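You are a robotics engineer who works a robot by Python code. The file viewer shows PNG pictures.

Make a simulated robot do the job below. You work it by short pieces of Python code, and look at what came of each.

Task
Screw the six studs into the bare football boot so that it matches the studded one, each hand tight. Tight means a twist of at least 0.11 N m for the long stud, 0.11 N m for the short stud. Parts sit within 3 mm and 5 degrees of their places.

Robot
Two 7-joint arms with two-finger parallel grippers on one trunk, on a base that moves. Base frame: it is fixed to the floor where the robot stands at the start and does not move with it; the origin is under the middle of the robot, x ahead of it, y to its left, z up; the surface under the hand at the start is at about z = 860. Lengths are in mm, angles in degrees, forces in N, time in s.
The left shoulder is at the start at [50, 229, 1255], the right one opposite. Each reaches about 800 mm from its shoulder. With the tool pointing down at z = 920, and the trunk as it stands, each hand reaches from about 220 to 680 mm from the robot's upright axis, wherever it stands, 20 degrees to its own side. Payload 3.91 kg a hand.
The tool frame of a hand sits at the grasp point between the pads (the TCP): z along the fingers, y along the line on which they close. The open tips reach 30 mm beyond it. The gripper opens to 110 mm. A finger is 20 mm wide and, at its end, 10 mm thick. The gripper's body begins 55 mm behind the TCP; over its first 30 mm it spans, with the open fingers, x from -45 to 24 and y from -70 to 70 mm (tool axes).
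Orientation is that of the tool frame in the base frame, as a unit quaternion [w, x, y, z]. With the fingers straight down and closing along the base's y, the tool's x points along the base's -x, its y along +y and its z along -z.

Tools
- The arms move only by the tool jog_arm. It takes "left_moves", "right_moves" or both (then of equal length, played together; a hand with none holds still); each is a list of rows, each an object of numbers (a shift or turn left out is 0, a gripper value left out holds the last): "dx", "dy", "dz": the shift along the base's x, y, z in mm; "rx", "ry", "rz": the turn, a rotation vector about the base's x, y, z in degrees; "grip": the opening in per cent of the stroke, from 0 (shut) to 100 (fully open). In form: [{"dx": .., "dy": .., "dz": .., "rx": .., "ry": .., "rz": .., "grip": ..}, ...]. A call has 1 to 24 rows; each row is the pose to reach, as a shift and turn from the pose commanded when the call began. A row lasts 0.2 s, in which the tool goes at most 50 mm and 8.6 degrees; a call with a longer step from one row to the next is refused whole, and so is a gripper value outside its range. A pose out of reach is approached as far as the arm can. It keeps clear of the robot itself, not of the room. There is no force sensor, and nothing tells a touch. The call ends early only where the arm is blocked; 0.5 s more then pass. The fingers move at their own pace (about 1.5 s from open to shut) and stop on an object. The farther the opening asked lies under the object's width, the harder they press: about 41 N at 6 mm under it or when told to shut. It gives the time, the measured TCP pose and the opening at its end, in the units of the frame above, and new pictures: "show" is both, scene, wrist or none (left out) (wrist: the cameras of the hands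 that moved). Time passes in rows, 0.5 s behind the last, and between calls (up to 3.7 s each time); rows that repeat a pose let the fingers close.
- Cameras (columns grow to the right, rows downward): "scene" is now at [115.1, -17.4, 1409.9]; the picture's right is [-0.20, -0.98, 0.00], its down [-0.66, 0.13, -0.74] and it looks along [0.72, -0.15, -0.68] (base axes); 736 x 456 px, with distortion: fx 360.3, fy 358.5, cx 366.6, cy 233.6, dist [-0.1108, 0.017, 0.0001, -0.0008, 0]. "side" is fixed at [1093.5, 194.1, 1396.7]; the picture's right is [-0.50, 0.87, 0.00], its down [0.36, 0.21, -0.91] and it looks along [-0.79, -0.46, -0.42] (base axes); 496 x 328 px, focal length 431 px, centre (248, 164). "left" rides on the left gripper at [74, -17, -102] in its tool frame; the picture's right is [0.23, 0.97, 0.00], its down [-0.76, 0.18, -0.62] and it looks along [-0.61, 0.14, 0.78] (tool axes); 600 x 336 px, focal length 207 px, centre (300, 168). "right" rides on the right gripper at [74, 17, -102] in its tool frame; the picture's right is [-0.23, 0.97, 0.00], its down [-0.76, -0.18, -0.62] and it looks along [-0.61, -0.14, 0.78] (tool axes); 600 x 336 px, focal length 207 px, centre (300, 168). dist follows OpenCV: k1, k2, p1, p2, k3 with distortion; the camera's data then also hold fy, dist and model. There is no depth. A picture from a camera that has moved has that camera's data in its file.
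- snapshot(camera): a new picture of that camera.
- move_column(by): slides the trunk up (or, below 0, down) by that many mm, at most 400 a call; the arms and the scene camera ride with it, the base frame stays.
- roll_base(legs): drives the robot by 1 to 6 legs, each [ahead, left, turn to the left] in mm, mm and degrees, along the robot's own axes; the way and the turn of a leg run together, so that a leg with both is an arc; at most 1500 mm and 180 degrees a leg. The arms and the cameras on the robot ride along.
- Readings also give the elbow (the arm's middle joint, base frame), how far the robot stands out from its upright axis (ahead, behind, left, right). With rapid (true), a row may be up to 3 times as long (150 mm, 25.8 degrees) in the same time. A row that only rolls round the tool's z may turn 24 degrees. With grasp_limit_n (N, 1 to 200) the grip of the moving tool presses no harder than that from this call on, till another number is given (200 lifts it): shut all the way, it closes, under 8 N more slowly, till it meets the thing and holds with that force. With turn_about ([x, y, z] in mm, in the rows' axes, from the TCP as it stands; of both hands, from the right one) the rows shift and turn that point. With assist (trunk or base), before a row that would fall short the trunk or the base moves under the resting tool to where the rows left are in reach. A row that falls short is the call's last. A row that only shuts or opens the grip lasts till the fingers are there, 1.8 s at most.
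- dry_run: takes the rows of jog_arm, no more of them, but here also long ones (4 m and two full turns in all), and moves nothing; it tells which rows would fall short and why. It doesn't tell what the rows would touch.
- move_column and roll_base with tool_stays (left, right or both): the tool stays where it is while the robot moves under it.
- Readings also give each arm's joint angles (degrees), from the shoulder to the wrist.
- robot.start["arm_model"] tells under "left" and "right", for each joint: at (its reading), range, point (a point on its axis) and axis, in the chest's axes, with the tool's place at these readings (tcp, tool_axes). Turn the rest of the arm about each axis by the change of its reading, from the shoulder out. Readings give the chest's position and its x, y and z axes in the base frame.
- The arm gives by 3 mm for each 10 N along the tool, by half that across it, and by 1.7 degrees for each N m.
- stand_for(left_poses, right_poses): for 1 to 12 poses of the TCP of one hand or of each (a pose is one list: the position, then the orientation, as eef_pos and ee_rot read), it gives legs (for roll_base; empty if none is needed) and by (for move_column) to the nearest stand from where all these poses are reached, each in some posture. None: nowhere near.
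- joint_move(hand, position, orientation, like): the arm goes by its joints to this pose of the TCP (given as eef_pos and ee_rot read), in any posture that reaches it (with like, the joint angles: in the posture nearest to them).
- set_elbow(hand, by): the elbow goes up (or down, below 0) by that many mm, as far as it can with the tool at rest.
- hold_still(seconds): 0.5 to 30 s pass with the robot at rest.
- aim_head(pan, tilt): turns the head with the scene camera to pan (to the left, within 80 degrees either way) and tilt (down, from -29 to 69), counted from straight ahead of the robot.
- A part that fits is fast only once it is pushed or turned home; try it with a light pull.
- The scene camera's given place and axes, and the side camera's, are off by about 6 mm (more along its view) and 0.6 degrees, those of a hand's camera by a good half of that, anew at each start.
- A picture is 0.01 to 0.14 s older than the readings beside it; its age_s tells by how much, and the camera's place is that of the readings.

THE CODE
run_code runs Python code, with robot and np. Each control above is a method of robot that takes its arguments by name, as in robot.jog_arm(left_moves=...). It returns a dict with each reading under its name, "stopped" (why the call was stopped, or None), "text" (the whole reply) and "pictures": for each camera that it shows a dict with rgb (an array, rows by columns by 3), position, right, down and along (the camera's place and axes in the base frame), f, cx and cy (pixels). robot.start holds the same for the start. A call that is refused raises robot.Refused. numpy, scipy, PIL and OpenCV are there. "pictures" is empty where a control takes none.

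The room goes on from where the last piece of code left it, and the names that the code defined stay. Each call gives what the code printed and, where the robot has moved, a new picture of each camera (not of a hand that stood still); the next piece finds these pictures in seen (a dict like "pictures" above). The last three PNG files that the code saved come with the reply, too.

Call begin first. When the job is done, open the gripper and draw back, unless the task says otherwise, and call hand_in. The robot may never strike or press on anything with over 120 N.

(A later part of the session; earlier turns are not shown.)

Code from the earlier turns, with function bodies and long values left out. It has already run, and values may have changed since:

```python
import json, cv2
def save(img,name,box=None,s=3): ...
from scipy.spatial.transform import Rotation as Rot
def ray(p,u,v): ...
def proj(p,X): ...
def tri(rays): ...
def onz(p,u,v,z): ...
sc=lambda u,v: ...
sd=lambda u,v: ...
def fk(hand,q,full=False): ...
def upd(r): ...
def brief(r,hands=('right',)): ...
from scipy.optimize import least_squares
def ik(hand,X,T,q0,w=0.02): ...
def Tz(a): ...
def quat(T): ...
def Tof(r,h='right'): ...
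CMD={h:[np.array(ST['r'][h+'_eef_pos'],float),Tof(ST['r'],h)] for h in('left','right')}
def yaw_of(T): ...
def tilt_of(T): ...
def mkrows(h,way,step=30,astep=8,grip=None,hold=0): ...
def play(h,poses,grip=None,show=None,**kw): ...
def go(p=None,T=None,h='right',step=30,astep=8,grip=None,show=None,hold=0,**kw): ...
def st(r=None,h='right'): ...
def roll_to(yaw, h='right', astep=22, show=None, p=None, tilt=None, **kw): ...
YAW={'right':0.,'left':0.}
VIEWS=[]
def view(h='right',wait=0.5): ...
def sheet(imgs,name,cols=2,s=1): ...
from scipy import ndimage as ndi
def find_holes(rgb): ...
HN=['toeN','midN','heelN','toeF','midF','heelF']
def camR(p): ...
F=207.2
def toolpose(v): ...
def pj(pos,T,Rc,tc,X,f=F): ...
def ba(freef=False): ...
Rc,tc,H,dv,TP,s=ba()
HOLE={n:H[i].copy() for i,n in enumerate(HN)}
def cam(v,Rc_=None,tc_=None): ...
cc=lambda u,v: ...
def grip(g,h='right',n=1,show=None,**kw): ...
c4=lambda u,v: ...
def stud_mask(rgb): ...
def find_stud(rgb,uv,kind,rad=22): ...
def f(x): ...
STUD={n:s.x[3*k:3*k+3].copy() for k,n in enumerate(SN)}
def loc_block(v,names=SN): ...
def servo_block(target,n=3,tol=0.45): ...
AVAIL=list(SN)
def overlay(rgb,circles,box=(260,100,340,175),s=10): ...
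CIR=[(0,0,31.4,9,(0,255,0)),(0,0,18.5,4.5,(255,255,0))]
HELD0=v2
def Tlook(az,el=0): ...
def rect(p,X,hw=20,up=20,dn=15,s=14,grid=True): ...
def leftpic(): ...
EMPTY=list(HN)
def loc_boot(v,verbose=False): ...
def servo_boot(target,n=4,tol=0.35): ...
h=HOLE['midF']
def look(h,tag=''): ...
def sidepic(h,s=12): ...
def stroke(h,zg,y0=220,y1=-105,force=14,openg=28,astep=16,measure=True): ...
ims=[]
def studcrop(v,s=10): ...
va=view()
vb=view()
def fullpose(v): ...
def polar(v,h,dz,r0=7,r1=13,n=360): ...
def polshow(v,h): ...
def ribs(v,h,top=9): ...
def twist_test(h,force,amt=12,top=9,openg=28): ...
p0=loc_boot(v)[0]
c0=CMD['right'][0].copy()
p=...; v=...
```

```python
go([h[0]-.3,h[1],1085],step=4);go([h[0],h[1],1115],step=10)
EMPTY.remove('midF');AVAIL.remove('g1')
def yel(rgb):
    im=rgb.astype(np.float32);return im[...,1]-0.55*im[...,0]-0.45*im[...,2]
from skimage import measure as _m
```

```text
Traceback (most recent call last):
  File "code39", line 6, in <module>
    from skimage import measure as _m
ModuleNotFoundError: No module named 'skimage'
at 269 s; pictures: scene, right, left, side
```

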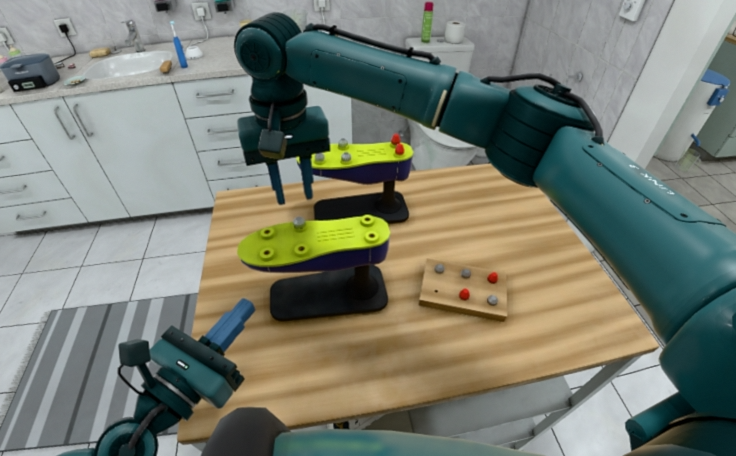

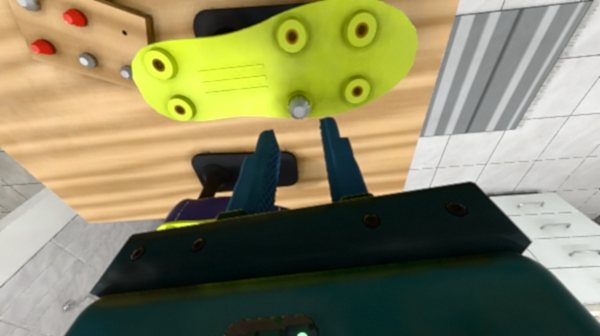

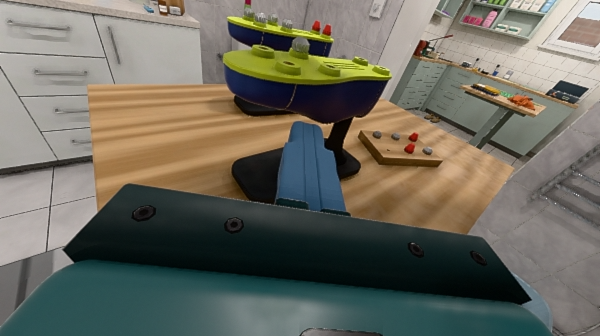

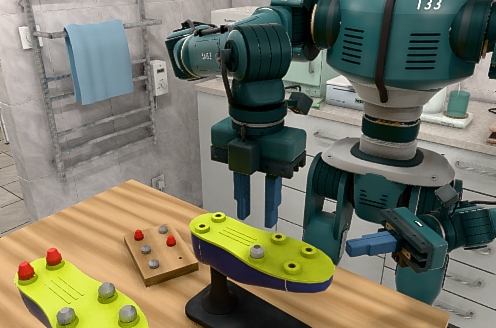

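```python
def grip_mask(rgb):
    im=rgb.astype(float);m=(im[...,2]>1.25*im[...,0]+6)&(im[...,1]>im[...,0]+4)
    m=ndi.binary_opening(m,iterations=1)
    uu,vv=np.meshgrid(np.arange(600),np.arange(336));m|=vv>(232-(uu-135)*(232-180)/(472-135)-3)
    return ndi.binary_dilation(m,iterations=4)
def edges_at(Y,P,N,rng=5):
    t=np.arange(-rng,rng+.01,.25)
    S=ndi.map_coordinates(Y,[P[:,1,None]+N[:,1,None]*t-.5,P[:,0,None]+N[:,0,None]*t-.5],order=1,mode='nearest')
    a,b=S[:,:4].mean(1),S[:,-4:].mean(1)
    G=-np.gradient(ndi.gaussian_filter1d(S,3,axis=1),axis=1);G=np.clip(G-0.4*G.max(1,keepdims=True),0,None)
    off=(G*t).sum(1)/(G.sum(1)+1e-9)
    return off,(a>32)&(b<18)&(a-b>30)
PTS=[]
for i,v in enumerate(VIEWS):
    pos=TP[i][0]+dv[i,:3];T=Rot.from_rotvec(np.radians(dv[i,3:])).as_matrix()@TP[i][1]
    Y=yel(v['p']['rgb']);m=ndi.binary_fill_holes(Y>30);lab,n=ndi.label(m)
    uvs=pj(pos,T,Rc,tc,np.array(list(HOLE.values())));ls=[lab[int(b),int(a)] for a,b in uvs if 0<a<599 and 0<b<335];l=np.bincount([x for x in ls if x]).argmax()
    cs,_=cv2.findContours((lab==l).astype(np.uint8),cv2.RETR_EXTERNAL,cv2.CHAIN_APPROX_NONE);c=max(cs,key=len)[:,0].astype(float)+.5
    cs_=ndi.gaussian_filter1d(c,3,axis=0,mode='wrap');tg=np.roll(cs_,-2,0)-np.roll(cs_,2,0);tg/=np.linalg.norm(tg,axis=1)[:,None];N=np.c_[-tg[:,1],tg[:,0]]
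    off,ok=edges_at(Y,cs_,N);gm=grip_mask(v['p']['rgb']);ok&=~gm[c[:,1].astype(int),c[:,0].astype(int)]&(c[:,1]>6)&(c[:,0]>6)&(c[:,0]<594)
    P=(cs_+N*off[:,None])[ok];D=np.c_[(P[:,0]-300)/F,(P[:,1]-168)/F,np.ones(len(P))]@(T@Rc).T
    PTS.append((pos+T@tc,D));print(i,len(P),end='; ')
C0=np.array([632,-60.])
def outline_fit(zs,th):
    allp=[]
    for o,D in PTS:
        X=o+D*((zs-o[2])/D[:,2])[:,None];d=(X[:,:2]-C0)*[1,0.35];nrm=d*[1,0.35];nrm/=np.linalg.norm(nrm,axis=1)[:,None]
        near=((o[:2]-X[:,:2])*nrm).sum(1)>0
        X=o+D*((zs-th*near-o[2])/D[:,2])[:,None];d=(X[:,:2]-C0)*[1,0.35]
        allp.append(np.c_[np.arctan2(d[:,1],d[:,0]),np.linalg.norm(d,axis=1)])
    A=np.vstack(allp);B=lambda a:np.c_[np.ones(len(a)),np.cos(np.outer(a,np.arange(1,22))),np.sin(np.outer(a,np.arange(1,22)))]
    w=np.ones(len(A))
    for it in range(6):
        co=np.linalg.lstsq(B(A[:,0])*w[:,None],A[:,1]*w,rcond=None)[0];e=A[:,1]-B(A[:,0])@co;w=1/np.sqrt(1+(e/.4)**2)
    a=np.linspace(-np.pi,np.pi,360,endpoint=False);rr=B(a)@co
    return np.mean(np.minimum(abs(e),1)),C0+np.c_[rr*np.cos(a),rr*np.sin(a)/0.35]
res=[(outline_fit(z,t)[0],z,t) for z in np.arange(1026,1032,1.) for t in (0,1,2,3,4,5)];res.sort();print(res[:5])
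ZS,TH=res[0][1:];OUT=outline_fit(ZS,TH)[1]
```

```text
0 571; 1 657; 2 384; 3 384; 4 412; 5 421; 6 383; 7 374; 8 376; 9 611; 10 566; 11 490; [(np.float64(0.17732119932134022), np.float64(1027.0), 1), (np.float64(0.18467194847197568), np.float64(1027.0), 2), (np.float64(0.19057626715122156), np.float64(1028.0), 4), (np.float64(0.19790607416335948), np.float64(1027.0), 0), (np.float64(0.1991396500072558), np.float64(1028.0), 3)]
at 269 s; pictures: none, as the robot has not moved
```

```python
tg=np.roll(OUT,-1,0)-np.roll(OUT,1,0);tg/=np.linalg.norm(tg,axis=1)[:,None];ON=np.c_[tg[:,1],-tg[:,0]]
loc_holes=loc_boot
def loc_boot(v,use_holes=True,verbose=False):
    pos,T=toolpose(v);c=cam(v);ob=[]
    if use_holes:
        hs=find_holes(c['rgb'])
        for n in EMPTY:
            if not hs: break
            uv=proj(c,HOLE[n]);d=[np.hypot(q[0]-uv[0],q[1]-uv[1]) for q in hs];j=int(np.argmin(d))
            if d[j]<7: ob.append((n,np.array(hs[j][:2])))
    Y=yel(c['rgb']);gm=grip_mask(c['rgb']);x=np.zeros(6)
    near=((c['position'][:2]-OUT)*ON).sum(1)>0;X=np.c_[OUT,ZS-TH*near];Xt=X+np.c_[tg,0*near]
    front=(X-c['position'])@c['along']>20
    for n in HN:
        if n not in EMPTY:
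            for dz in (0,8,16):
                uv=proj(c,HOLE[n]+[0,0,dz]);rad=12*F/((HOLE[n]+[0,0,dz]-c['position'])@c['along'])
                if 0<rad<80:
                    g8=gm.astype(np.uint8);cv2.circle(g8,(int(uv[0]),int(uv[1])),int(rad*1.15+3),1,-1);gm=g8>0
    TT=lambda x:Rot.from_rotvec(np.radians(x[3:])).as_matrix()@T
    for it in range(2):
        P=pj(pos+x[:3],TT(x),Rc,tc,X);t2=pj(pos+x[:3],TT(x),Rc,tc,Xt)-P;t2/=np.linalg.norm(t2,axis=1)[:,None];N=np.c_[-t2[:,1],t2[:,0]]
        Pn=pj(pos+x[:3],TT(x),Rc,tc,X+np.c_[ON,0*near])-P;N*=np.sign((N*Pn).sum(1))[:,None]
        ok=front&(P[:,0]>7)&(P[:,0]<593)&(P[:,1]>7)&(P[:,1]<329);ok[ok]&=~gm[P[ok,1].astype(int),P[ok,0].astype(int)]
        off,ok2=edges_at(Y,P[ok],N[ok],rng=6 if it==0 else 5);idx=np.nonzero(ok)[0][ok2];Q=P[idx]+N[idx]*off[ok2,None];Nn=N[idx]
        def f(x):
            T2=TT(x);r1=((np.atleast_2d(pj(pos+x[:3],T2,Rc,tc,X[idx]))-Q)*Nn).sum(1)/1.0 if len(idx) else []
            return np.r_[r1,np.ravel([(pj(pos+x[:3],T2,Rc,tc,HOLE[n])-o)/0.15 for n,o in ob]),x[:3]/0.6,x[3:5]/0.08,x[5]/0.12]
        s=least_squares(f,x,loss='soft_l1');x=s.x
    if verbose: print('  edge rms',np.sqrt(np.mean(s.fun[:len(idx)]**2)),x)
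    return pos+x[:3],[n for n,o in ob]+[len(idx)],yaw_of(T)+x[5]
for vv in [va,vb,v]+VIEWS[::2]:
    a=loc_holes(vv);b=loc_boot(vv,False);print(b[0]-a[0],round(b[2]-a[2],2),a[1],b[1])
def pick(n,zg=911.4):
    g=STUD[n]
    cur=CMD['right'][0]
    go([cur[0],cur[1],1125],step=15);roll_to(60);grip(30)
    go([560,-285,1125],step=30);go([g[0]-.5,g[1],960],step=30);go([g[0]-.5,g[1],926],step=8)
    v,p=servo_block([g[0],g[1],926],n=2,tol=0.7)
    go(CMD['right'][0]+[0,0,zg+0.6-926],step=3)
    v,p=servo_block([g[0],g[1],zg],n=4,tol=0.6)
    grip(0,grasp_limit_n=20);v1=view();pg,_=loc_block(v1,[a for a in AVAIL if a!=n])
    go(CMD['right'][0]+[0,0,10],step=2);go(CMD['right'][0]+[0,0,30],step=10);v2=view()
    AVAIL.remove(n);print('grasp at',p-[g[0],g[1],0],'closed',pg-[g[0],g[1],0],'w',v1['w'],v2['w'])
    sheet([overlay(x['p']['rgb'],CIR,s=6) for x in (v,v2,HELD0)],'a.png',3)
    return p,v2
def servo_block(target,n=3,tol=0.45):
    for i in range(n):
        v=view();p,used=loc_block(v,AVAIL);e=np.array(target)-p
        print('  at',p,'err',-e,used)
        if np.abs(e).max()<tol or i==n-1: break
        go(CMD['right'][0]+np.clip(0.6*e,-3,3),step=2)
    return v,p
pg,vh=pick('g3')
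```

```text
[-0.09  0.15 -0.12] -0.07 ['toeN', 'midN', 'heelN', 'toeF', 'heelF'] [289]
[-0.05  0.17 -0.14] -0.08 ['toeN', 'midN', 'heelN', 'toeF', 'heelF'] [290]
[ 0.06  0.03 -0.31] 0.11 ['toeN', 'midN', 'heelN'] [235]
[ 0.36  0.38 -0.09] -0.23 ['toeN', 'midN', 'heelN', 'toeF', 'heelF'] [291]
[ 0.03  0.14 -0.23] -0.05 ['midN', 'heelN', 'heelF'] [206]
[0.01 0.16 0.18] -0.0 ['toeN', 'midN', 'toeF'] [221]
[-0.12 -0.42  0.9 ] -0.07 ['midN', 'heelN', 'heelF'] [157]
[ 0.02 -0.28  0.31] 0.08 ['toeN', 'midN', 'heelN'] [218]
[-0.29 -0.33  0.1 ] -0.21 ['toeN', 'midN', 'heelN', 'toeF', 'heelF'] [335]
  at [ 609.9  -289.83  926.28] err [0.83 0.55 0.28] ['r1', 'g3', 'g4']
  at [ 609.88 -290.08  926.29] err [0.81 0.3  0.29] ['r1', 'g3', 'g4']
  at [ 609.52 -290.84  913.41] err [ 0.45 -0.45  2.01] ['r1', 'g3', 'g4']
  at [ 609.56 -290.56  911.86] err [ 0.49 -0.18  0.46] ['r1', 'g3', 'g4']
grasp at [  0.49  -0.18 911.86] closed [  0.55  -0.54 912.12] w 18.4 18.4
at 286 s; pictures: scene, right, left, side, a.png
```

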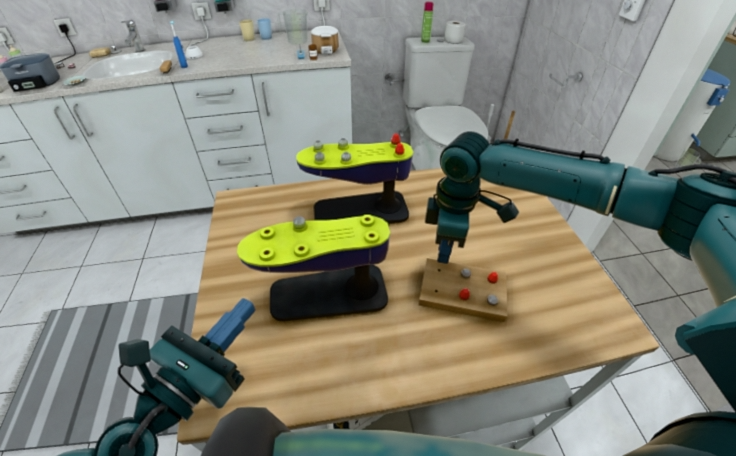

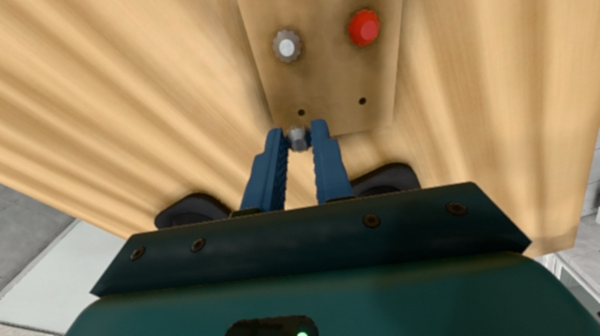

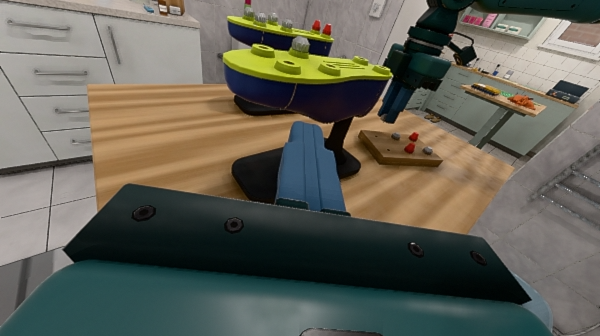

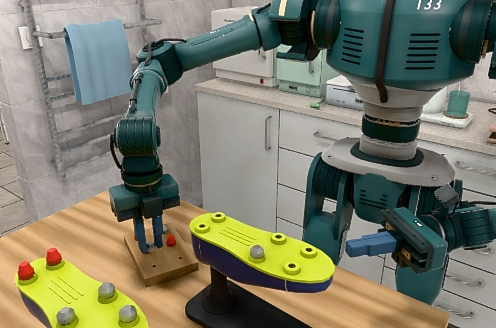

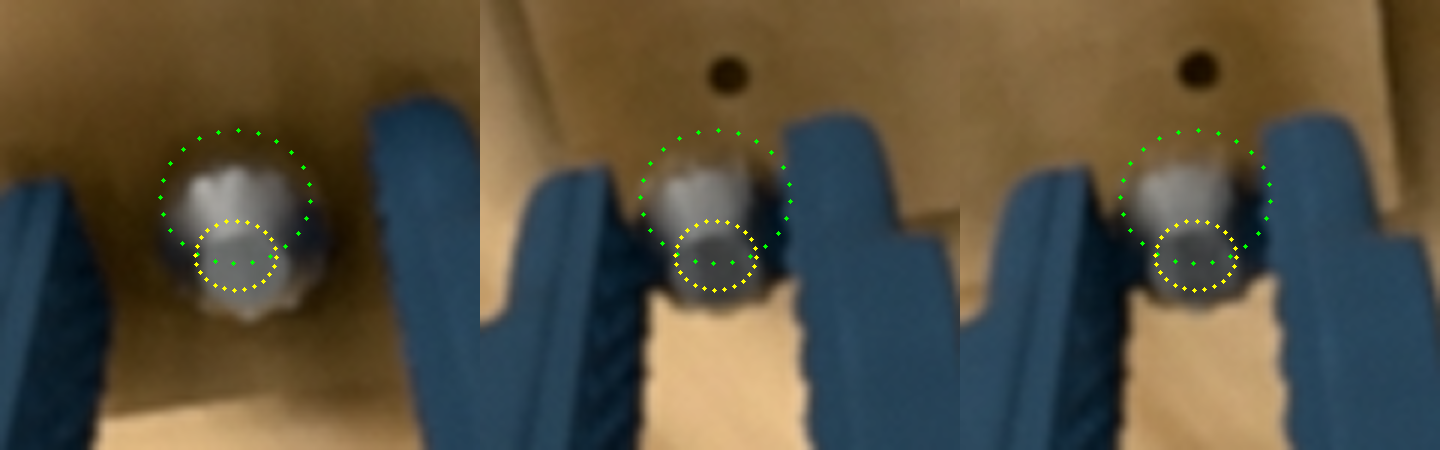

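```python
def servo_boot(target,n=4,tol=0.45):
    for i in range(n):
        v=view();p,used,_=loc_boot(v);e=np.array(target)-p
        print('  err',-e,'read',toolpose(v)[0]-p,used)
        if np.abs(e[:2]).max()<tol and abs(e[2])<1 or i==n-1: break
        go(CMD['right'][0]+np.clip(0.55*e,-3,3),step=2)
    return v,p
def offer(hn,dzg=0,y0=220):
    global ims
    h=HOLE[hn];cur=CMD['right'][0]
    go([min(cur[0],570),min(cur[1],-280),1010],step=20);go([560,-285,1125],step=30)
    go([h[0],h[1],1120],step=30);roll_to(y0)
    go([h[0]-.4,h[1],1085],step=10);go([h[0]-.4,h[1],1071+dzg],step=3)
    v,p=servo_boot([h[0],h[1],1071+dzg],n=5)
    ims=[]
    for z in (1068.6,1067,1065.6,1064.3):
        e=h[:2]-p[:2];c=CMD['right'][0];k=0.4 if z>1066 else 0
        go([c[0]+k*e[0],c[1]+k*e[1],z+dzg],step=1);v,p=look(h)
    sheet(ims,'a.png',4);st()
    return h,p
h,p=offer('toeF',0.5)
```

```text
err [-0.44 -0.93 -0.4 ] read [ 0.88  0.93 -0.32] [186]
  err [0.2  0.25 0.89] read [0.65 0.98 0.2 ] [186]
 cmd [  -0.24    0.42 1069.1 ] vis [   0.2     0.23 1069.77] read [   1.13    1.15 1069.94] yaw -139.96 cmd -140.0 w 18.4 [181]
 cmd [  -0.32    0.32 1067.5 ] vis [   0.09    0.27 1067.62] read [   1.01    0.3  1067.45] yaw -139.97 cmd -140.0 w 18.4 [178]
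 cmd [  -0.32    0.32 1066.1 ] vis [   0.15    0.28 1066.31] read [   0.94    0.37 1066.13] yaw -139.91 cmd -140.0 w 18.4 [176]
 cmd [  -0.32    0.32 1064.8 ] vis [   0.14    0.29 1066.28] read [   0.9     0.37 1066.12] yaw -139.9 cmd -140.0 w 18.4 [176]
t=303.3 pos [ 659.2   11.3 1065.6] err [0.72 0.35 0.8 ] yaw -140.01 (cmd -140.00) tilt [0. 0.] w=18.4 q=[83.4, 4.8, -84.3, 61.3, 81.7, -91.4, -163.7] chest=[116.2, 8.6, 1285.4]
at 303 s; pictures: scene, right, left, side, a.png
```

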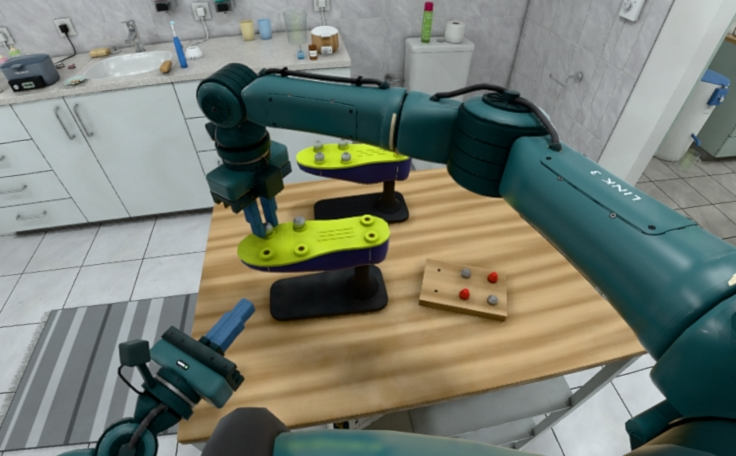

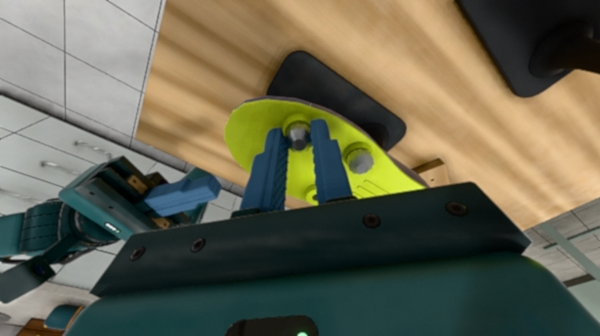

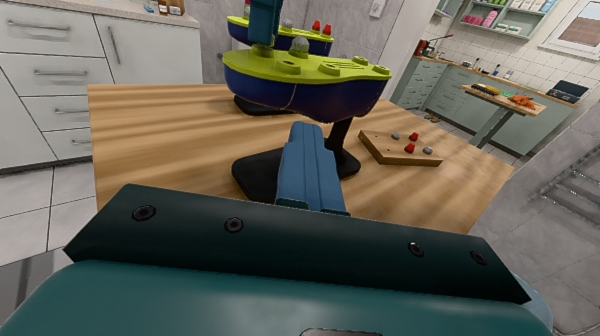

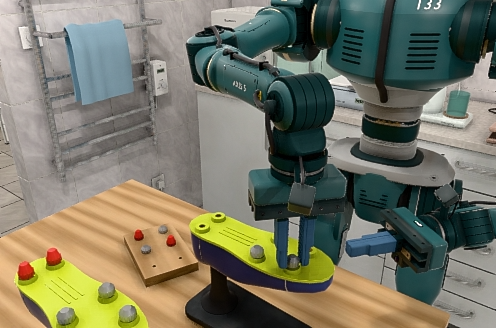

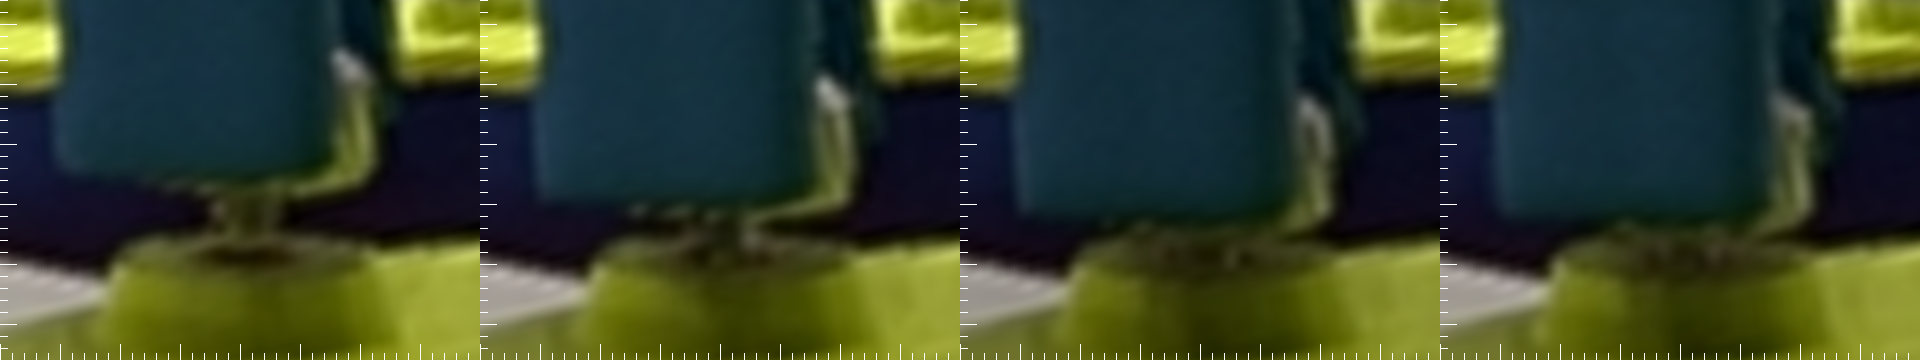

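```python
def start_thread(h,p,y1=-105):
    roll_to(y1,astep=12,p=CMD['right'][0]+[0,0,-0.75]);v,p1=look(h,'turned')
    c0=CMD['right'][0].copy()
    go([c0[0],c0[1],p1[2]+2.6],step=2);v,p2=look(h,'pull')
    ok=p2[2]-p1[2]<0.6
    go([c0[0],c0[1],p1[2]-(0 if ok else 1.5)],step=2)
    print('sank %.2f, rose under pull %.2f'%(p[2]-p1[2],p2[2]-p1[2]),'caught' if ok else 'NOT caught');return ok
ok=start_thread(h,p)
if ok:
    ims=[]
    for i in range(4): v=stroke(h,1064.4,measure=False)
    grip(28);roll_to(135,astep=22);ims.append(sidepic(h));st()
    sheet(ims,'a.png',5)
```

```text
turned cmd [  -0.32    0.32 1064.05] vis [  -0.03    0.19 1065.41] read [   0.39    1.5  1065.65] yaw -105.14 cmd -105.0 w 18.4 ['toeN', 128]
pull cmd [  -0.32    0.32 1068.01] vis [  -0.09    0.17 1065.22] read [  -0.06    1.37 1064.92] yaw -105.03 cmd -105.0 w 18.4 ['toeN', 128]
sank 0.88, rose under pull -0.19 caught
stroke [  -0.76   -0.46 1062.34] -> [  -0.26   -0.62 1062.52] dz 0.18 yaw -104.84 read -104.95 q7 158.1 w 18.6 1 2
stroke [  -0.22   -0.01 1065.13] -> [  -0.19   -0.23 1064.18] dz -0.95 yaw -105.03 read -105.11 q7 158.4 w 18.3 1 2
stroke [  -0.36   -0.18 1065.15] -> [  -0.14   -0.42 1064.26] dz -0.90 yaw -105.31 read -105.37 q7 158.7 w 18.2 1 2
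stroke [  -0.37   -0.45 1065.8 ] -> [  -0.35   -1.21 1063.58] dz -2.22 yaw -105.04 read -105.11 q7 158.7 w 18.2 1 2
t=371.1 pos [ 659.1   11.2 1063.7] err [0.6  0.58 0.32] yaw 135.08 (cmd 135.00) tilt [-0.21  0.09] w=30.7 q=[82.5, 4.9, -82.3, 61.6, 80.3, -92.7, -79.0] chest=[116.0, 8.2, 1281.4]
at 371 s; pictures: scene, right, left, side, a.png
```

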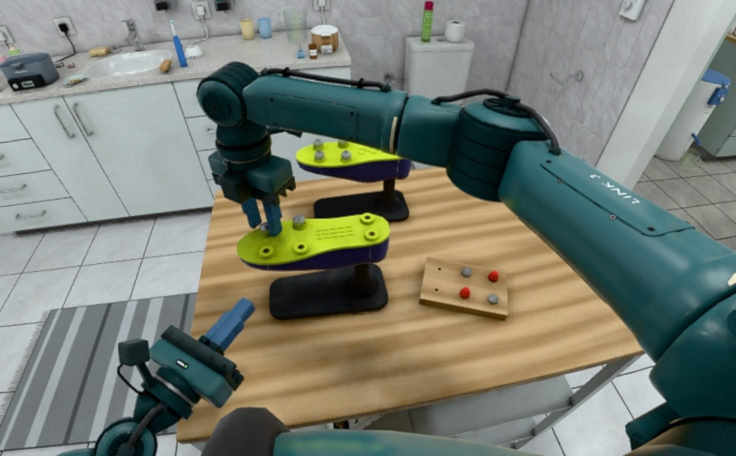

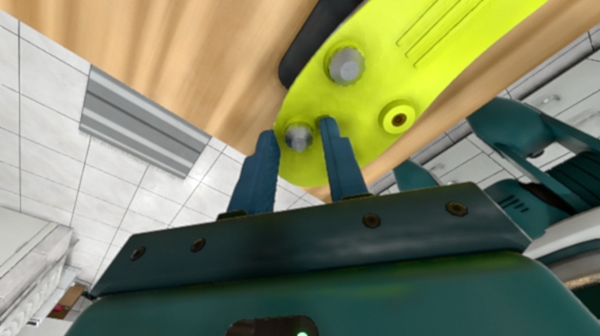

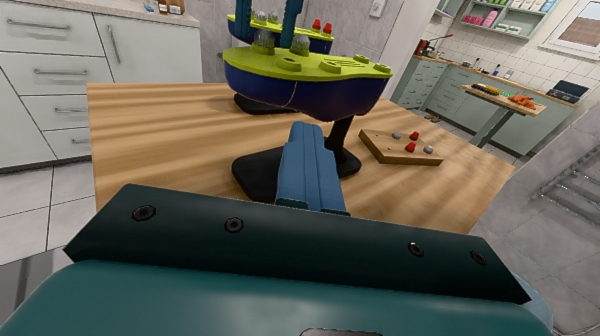

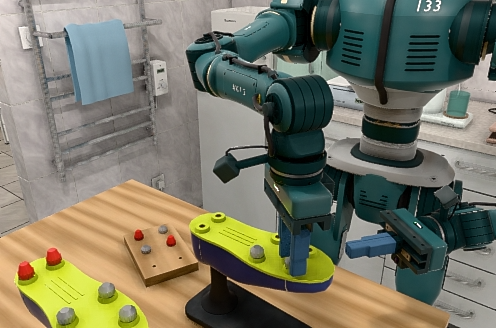

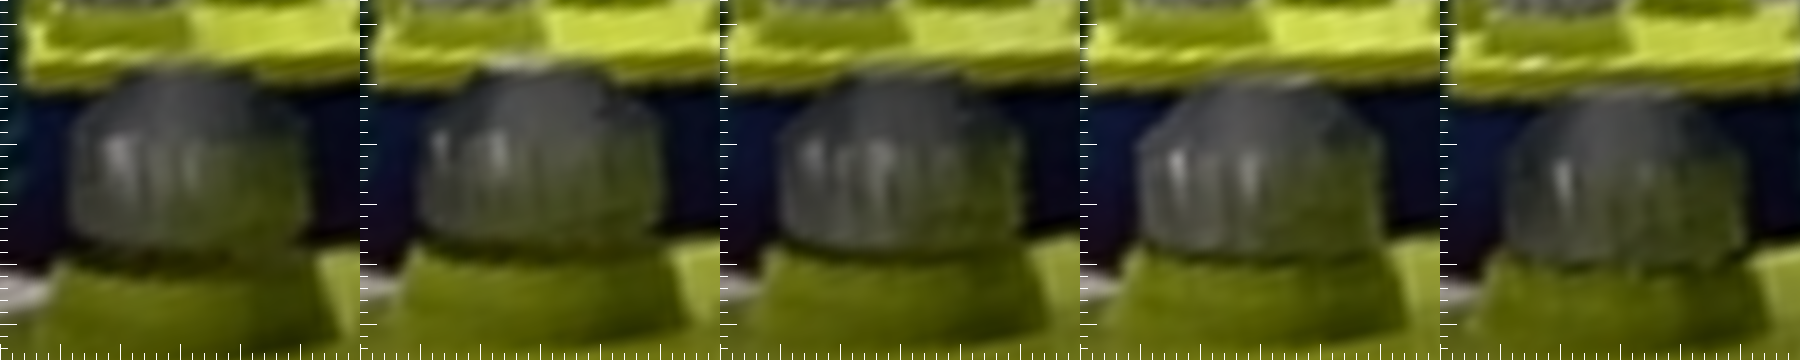

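```python
def settle_z(h,zg):
    for i in range(3):
        v=view();p=loc_boot(v)[0];e=np.array([h[0],h[1],zg])-p
        if abs(e[2])<0.9 and np.abs(e[:2]).max()<1.2: break
        go(CMD['right'][0]+np.clip(0.6*e,-2,2),step=2)
    return p
def tighten(h,top=9,force=28,ytest=0,openg=28,zg=1064.4):
    for k in range(4):
        go([h[0]-.3,h[1],zg],step=2);roll_to(ytest+70,astep=22);settle_z(h,zg)
        grip(0,grasp_limit_n=force);roll_to(ytest,astep=6);grip(openg)
        settle_z(h,zg)
        d,vb=twist_test(h,force,top=top,openg=openg)
        if np.abs(d).max()<2.5:
            d,vb=twist_test(h,force,amt=8,top=top,openg=openg)
            if np.abs(d).max()<2.5: print('tight');break
    print(loc_boot(vb)[0]-[h[0],h[1],0],toolpose(vb)[0]-loc_boot(vb)[0])
    sheet([studcrop(vb,8)],'a.png',1);sheet([polshow(vb,h)],'b.png',1,3)
tighten(h)
```

```text
F=28 hand 12 stud turned [-1.85 -0.74] amp [1.52 2.77] lag 0.29 w 18.1
F=28 hand 8 stud turned [2.36 0.8 ] amp [1.52 3.87] lag 0.36 w 17.9
tight
[   0.78   -0.34 1066.36] [-0.   -0.16 -0.28]
at 389 s; pictures: scene, right, side, a.png, b.png
```

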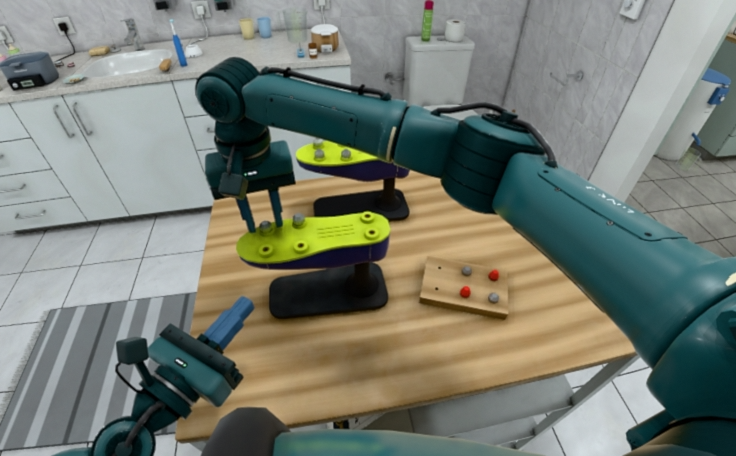

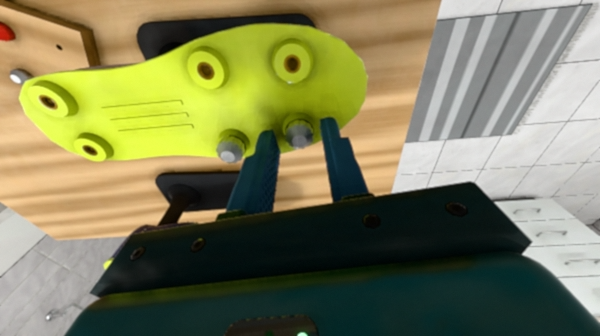

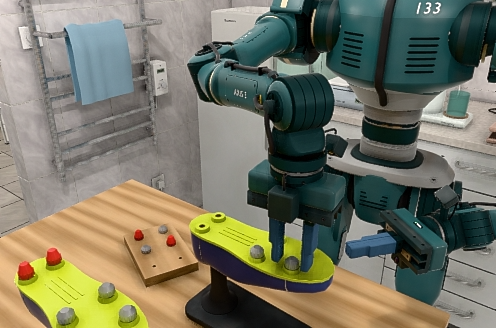

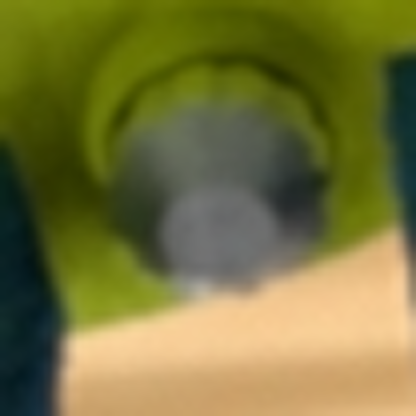

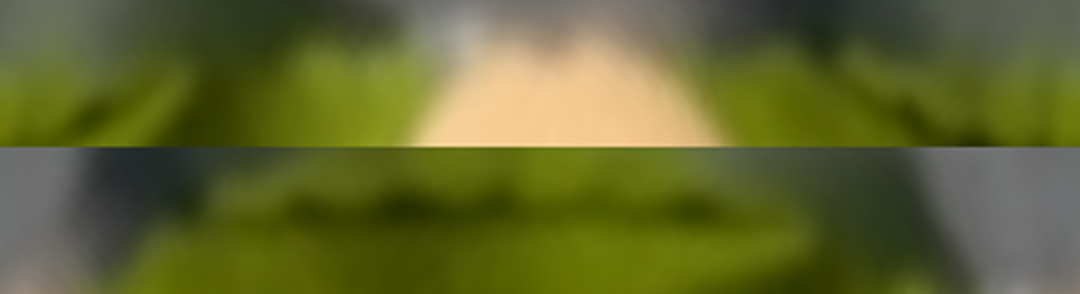

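```python
def leave(hn):
    h=HOLE[hn];c=CMD['right'][0]
    go([c[0],c[1],1090],step=4);go([c[0],c[1],1120],step=10)
    if hn in EMPTY: EMPTY.remove(hn)
leave('toeF')
pg,vh=pick('g4')
```

```text
at [ 582.54 -335.12  926.69] err [ 0.79 -0.38  0.69] ['r1', 'g2', 'g4', 'r2']
  at [ 581.74 -334.95  926.17] err [-0.01 -0.21  0.17] ['r1', 'g2', 'g4', 'r2']
  at [ 582.55 -334.23  911.1 ] err [ 0.8  0.5 -0.3] ['r1', 'g2', 'g4', 'r2']
  at [ 582.1  -334.66  911.43] err [0.35 0.08 0.03] ['r1', 'g2', 'g4', 'r2']
grasp at [  0.35   0.08 911.43] closed [  0.43   0.1  911.44] w 18.4 18.4
at 409 s; pictures: scene, right, side, a.png
```

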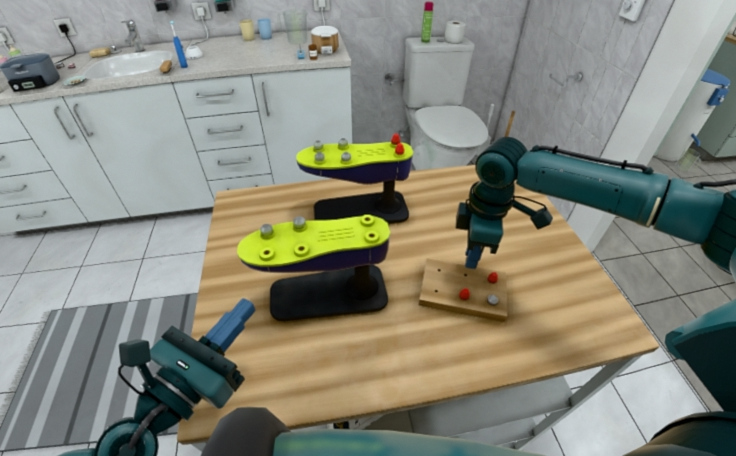

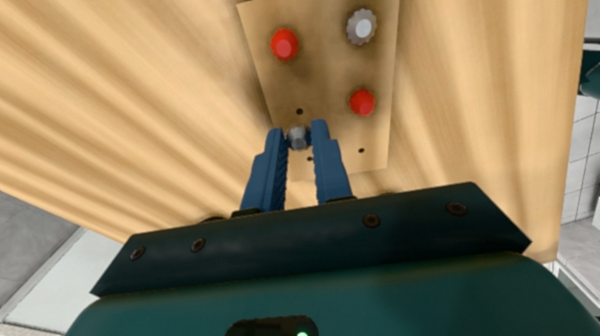

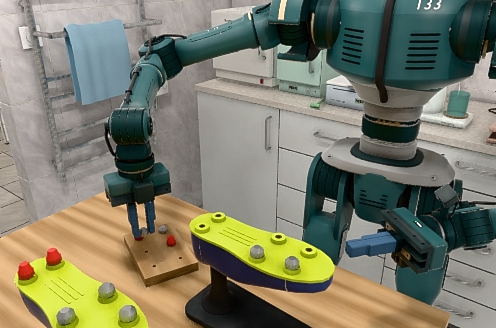

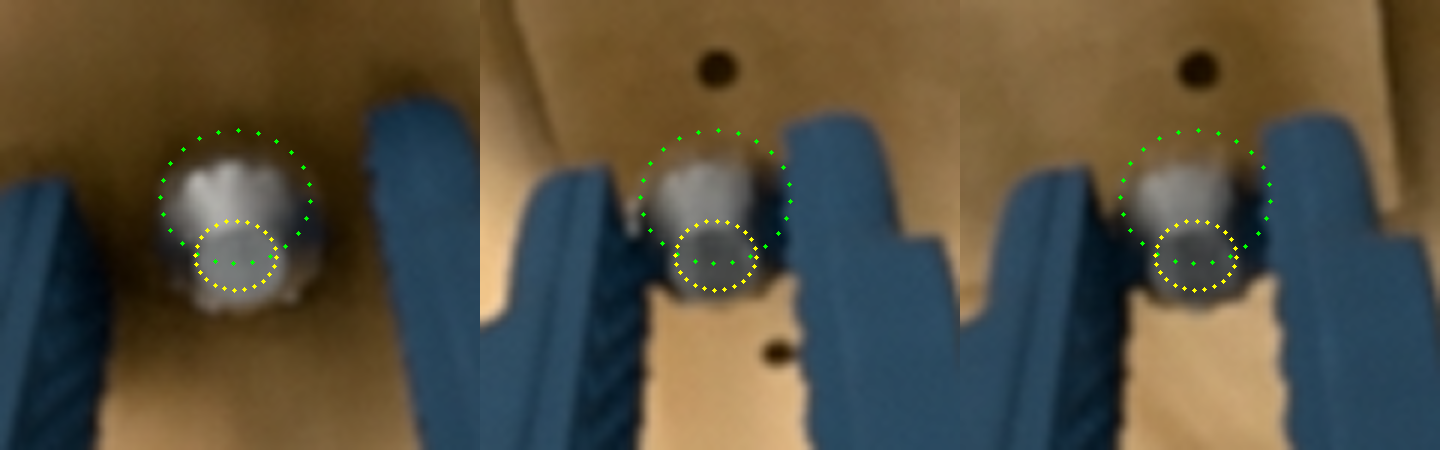

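```python
h,p=offer('midN',0.0)
```

```text
err [ 0.21 -0.58  0.75] read [0.17 0.1  0.51] ['toeN', 'heelN', 'heelF', 223]
  err [ 0.3  -0.59 -0.21] read [-0.7   0.51  0.68] ['toeN', 'heelN', 'heelF', 216]
  err [0.65 0.38 0.77] read [ 0.37  0.44 -0.62] ['toeN', 'heelN', 'heelF', 222]
  err [ 0.24 -0.6  -0.3 ] read [-0.17  0.57  0.31] ['toeN', 'heelN', 'heelF', 218]
  err [ 0.27 -0.63 -0.27] read [-0.15  0.5   0.28] ['toeN', 'heelN', 'heelF', 218]
 cmd [  -1.28    1.01 1068.6 ] vis [  -0.51   -0.31 1069.4 ] read [  -0.36   -0.   1069.72] yaw -140.04 cmd -140.0 w 18.4 ['toeN', 'heelN', 'heelF', 215]
 cmd [  -1.08    1.14 1067.  ] vis [   0.05    0.29 1067.36] read [   0.14    0.65 1067.3 ] yaw -140.05 cmd -140.0 w 18.4 ['toeN', 'heelF', 212]
 cmd [  -1.08    1.14 1065.6 ] vis [  -0.03   -0.08 1066.5 ] read [  -0.34   -0.49 1066.08] yaw -140.06 cmd -140.0 w 18.3 ['toeN', 'heelF', 210]
 cmd [  -1.08    1.14 1064.3 ] vis [  -0.05   -0.14 1066.5 ] read [  -0.35   -0.41 1066.06] yaw -140.06 cmd -140.0 w 18.3 ['toeN', 'heelF', 207]
t=427.5 pos [ 605.8  -35.6 1066.1] err [ 0.4  -2.11  1.8 ] yaw -140.01 (cmd -140.00) tilt [0.11 0.04] w=18.3 q=[81.5, 18.4, -83.4, 84.7, 81.4, -93.1, -154.1] chest=[116.9, 7.2, 1284.7]
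at 428 s; pictures: scene, right, side, a.png
```

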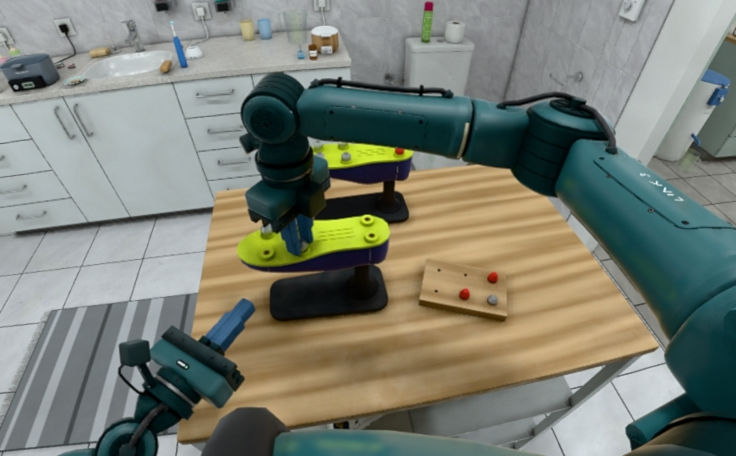

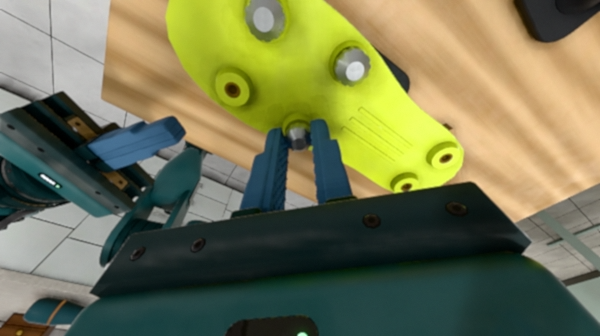

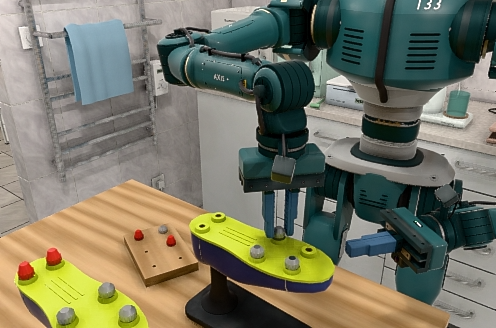

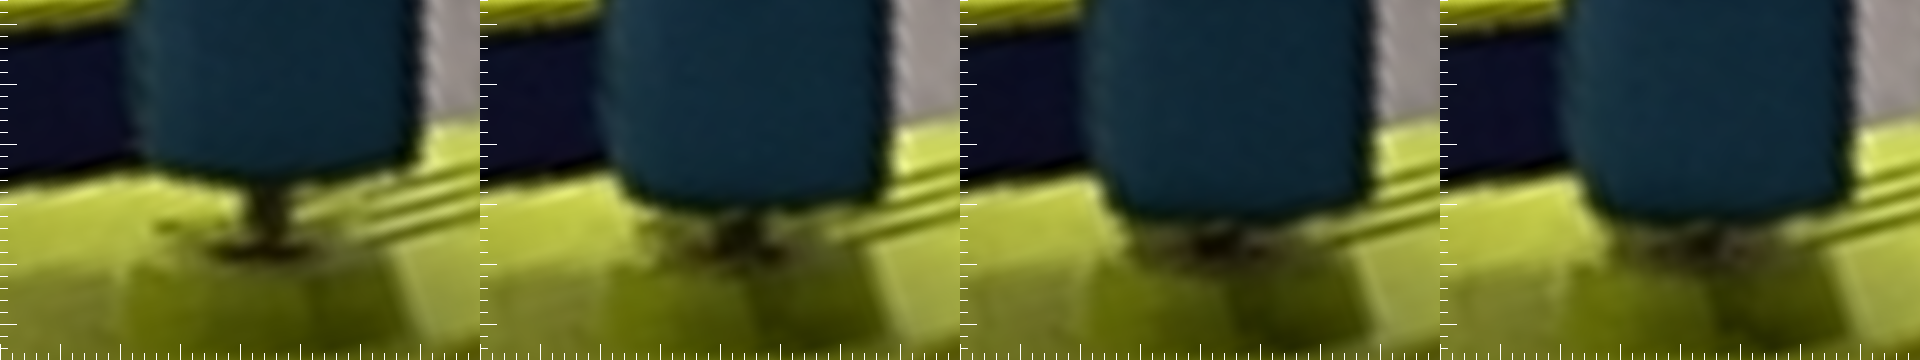

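```python
go([h[0]-.5,h[1]+.4,CMD['right'][0][2]],step=1)
ok=start_thread(h,p)
if ok:
    ims=[]
    for i in range(4): v=stroke(h,1064.6,measure=False)
    grip(28);roll_to(135,astep=22);ims.append(sidepic(h));st()
    sheet(ims,'a.png',5)
```

```text
turned cmd [  -0.5     0.4  1063.55] vis [  -0.08   -0.2  1066.02] read [   0.39   -0.08 1066.29] yaw -105.22 cmd -105.0 w 18.3 ['toeN', 106]
pull cmd [  -0.5     0.4  1068.62] vis [   0.03   -0.23 1066.09] read [   0.52   -0.04 1066.35] yaw -105.09 cmd -105.0 w 18.3 ['toeN', 107]
sank 0.48, rose under pull 0.07 caught
stroke [  -0.11   -0.27 1065.28] -> [   0.07   -0.27 1065.13] dz -0.15 yaw -105.58 read -105.53 q7 167.6 w 18.7 3 2
stroke [   0.16   -0.14 1065.49] -> [   0.1    -0.36 1065.25] dz -0.25 yaw -105.2 read -105.11 q7 167.4 w 18.1 3 2
stroke [   0.05   -0.14 1066.11] -> [   0.11   -0.45 1065.73] dz -0.38 yaw -105.47 read -105.37 q7 167.8 w 18.4 3 2
stroke [  -0.19   -0.27 1065.75] -> [  -0.17   -0.79 1065.59] dz -0.16 yaw -104.95 read -104.95 q7 167.4 w 18.1 3 2
t=494.8 pos [ 607.1  -34.9 1065.4] err [ 0.93 -0.27  1.82] yaw 135.08 (cmd 135.00) tilt [-0.11  0.04] w=30.4 q=[80.7, 18.4, -82.6, 84.4, 80.8, -93.4, -69.7] chest=[116.4, 6.5, 1284.6]
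at 495 s; pictures: scene, right, side, a.png
```

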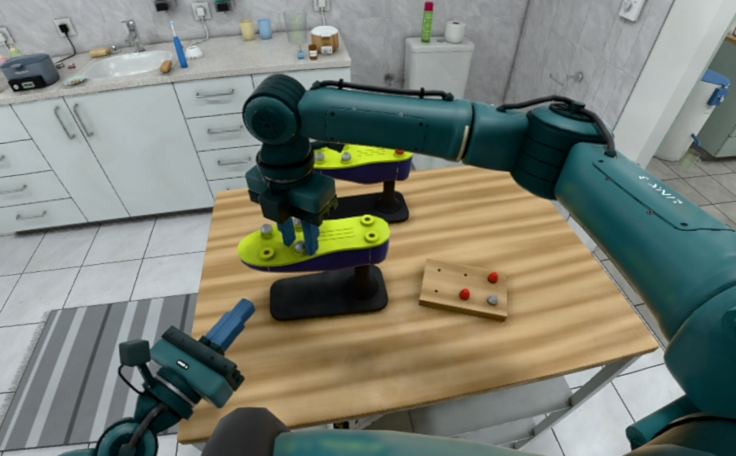

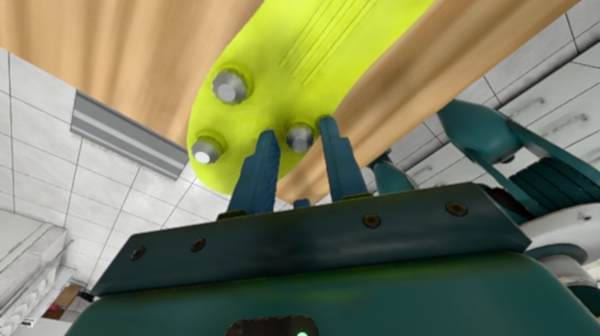

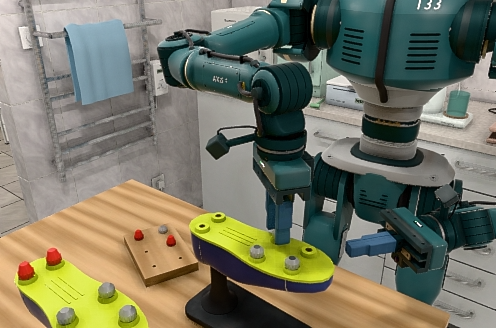

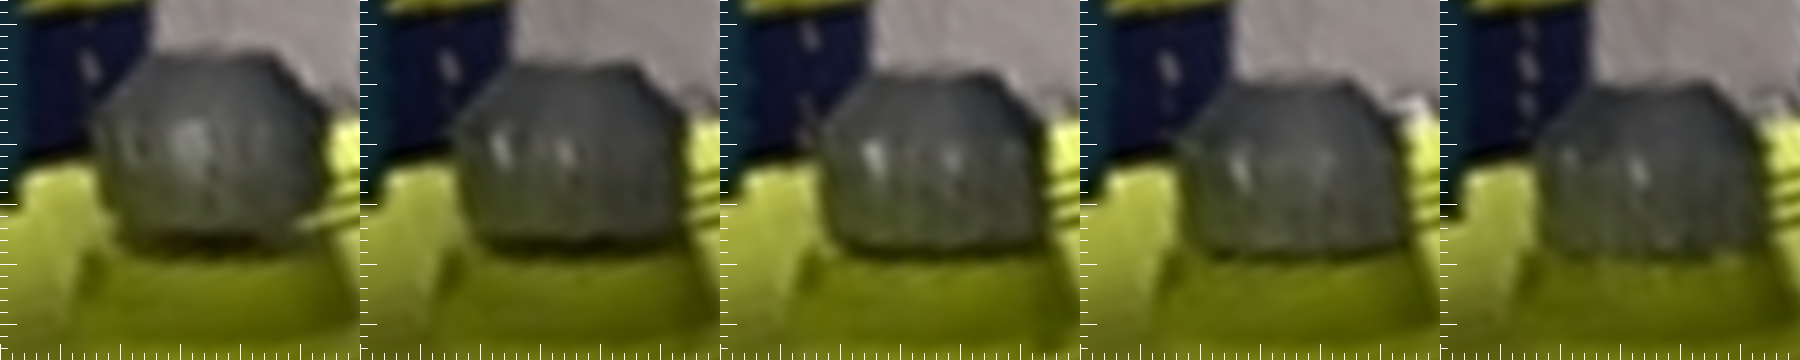

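```python
tighten(h)
```

```text
F=28 hand 12 stud turned [7.18 2.34] amp [0.34 3.57] lag 0.12 w 17.9
F=28 hand 12 stud turned [2.68 0.9 ] amp [0.66 3.42] lag 0.32 w 17.9
F=28 hand 12 stud turned [-3.21  0.86] amp [0.97 2.15] lag 0.10 w 18.3
F=28 hand 12 stud turned [ 4.1  -0.29] amp [0.4  2.91] lag 0.20 w 17.9
[   0.73    0.33 1064.21] [-0.58 -0.28 -0.42]
at 558 s; pictures: scene, right, side, a.png, b.png
```

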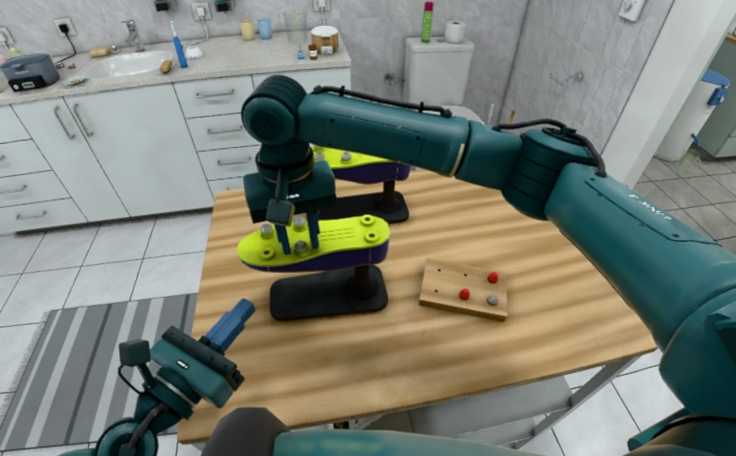

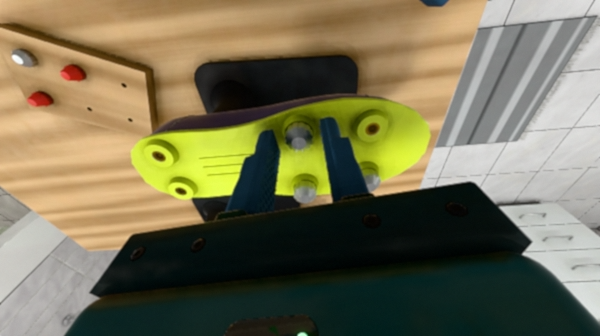

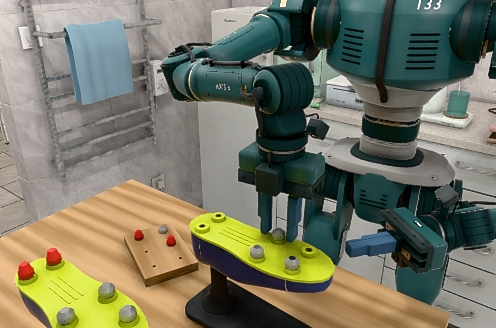

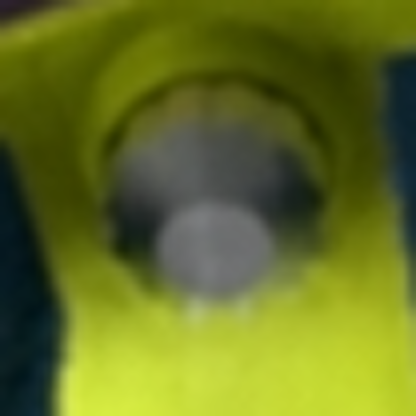

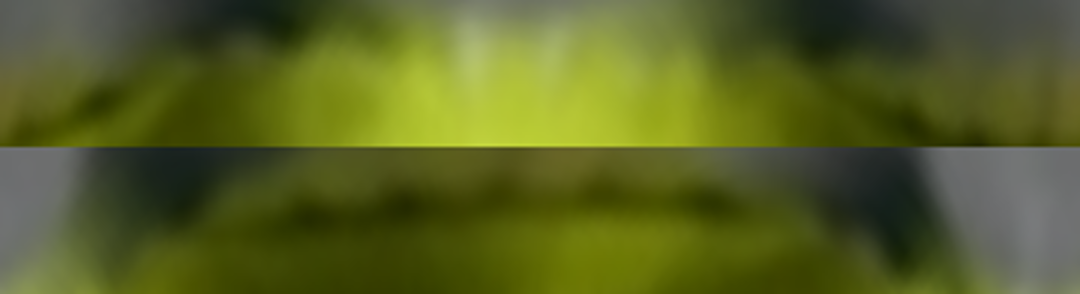

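```python
def twist_test(h,force,amt=12,top=9,openg=28):
    y=YAW['right']
    va=view();a=ribs(va,h,top)
    grip(0,grasp_limit_n=force)
    r=roll_to(y-amt,astep=3);v=view();lag=(loc_boot(v)[2]-(y-amt)+180)%360-180;w=v['w']
    grip(openg);roll_to(y,astep=6);vb=view();b=ribs(vb,h,top)
    d=(a-b)[[0,2]];d=(d+10)%30-10;amp=np.minimum(a[[1,3]],b[[1,3]])
    print(f'F={force} hand {amt} stud turned',d,'amp',amp,'phase',b[[0,2]],'lag %.2f'%lag,'w',w)
    return np.array([np.average(d,weights=amp**4)]),vb
leave('midN')
pg,vh=pick('g2')
```

```text
at [ 508.72 -351.75  924.82] err [-0.48 -0.54 -1.18] ['r1', 'g2', 'r2']
  at [ 509.96 -351.23  926.21] err [ 0.77 -0.02  0.21] ['r1', 'g2', 'r2']
  at [ 509.31 -351.71  911.32] err [ 0.11 -0.5  -0.08] ['r1', 'g2', 'r2']
grasp at [  0.11  -0.5  911.32] closed [ -0.11  -0.35 912.33] w 18.4 18.4
at 576 s; pictures: scene, right, side, a.png
```

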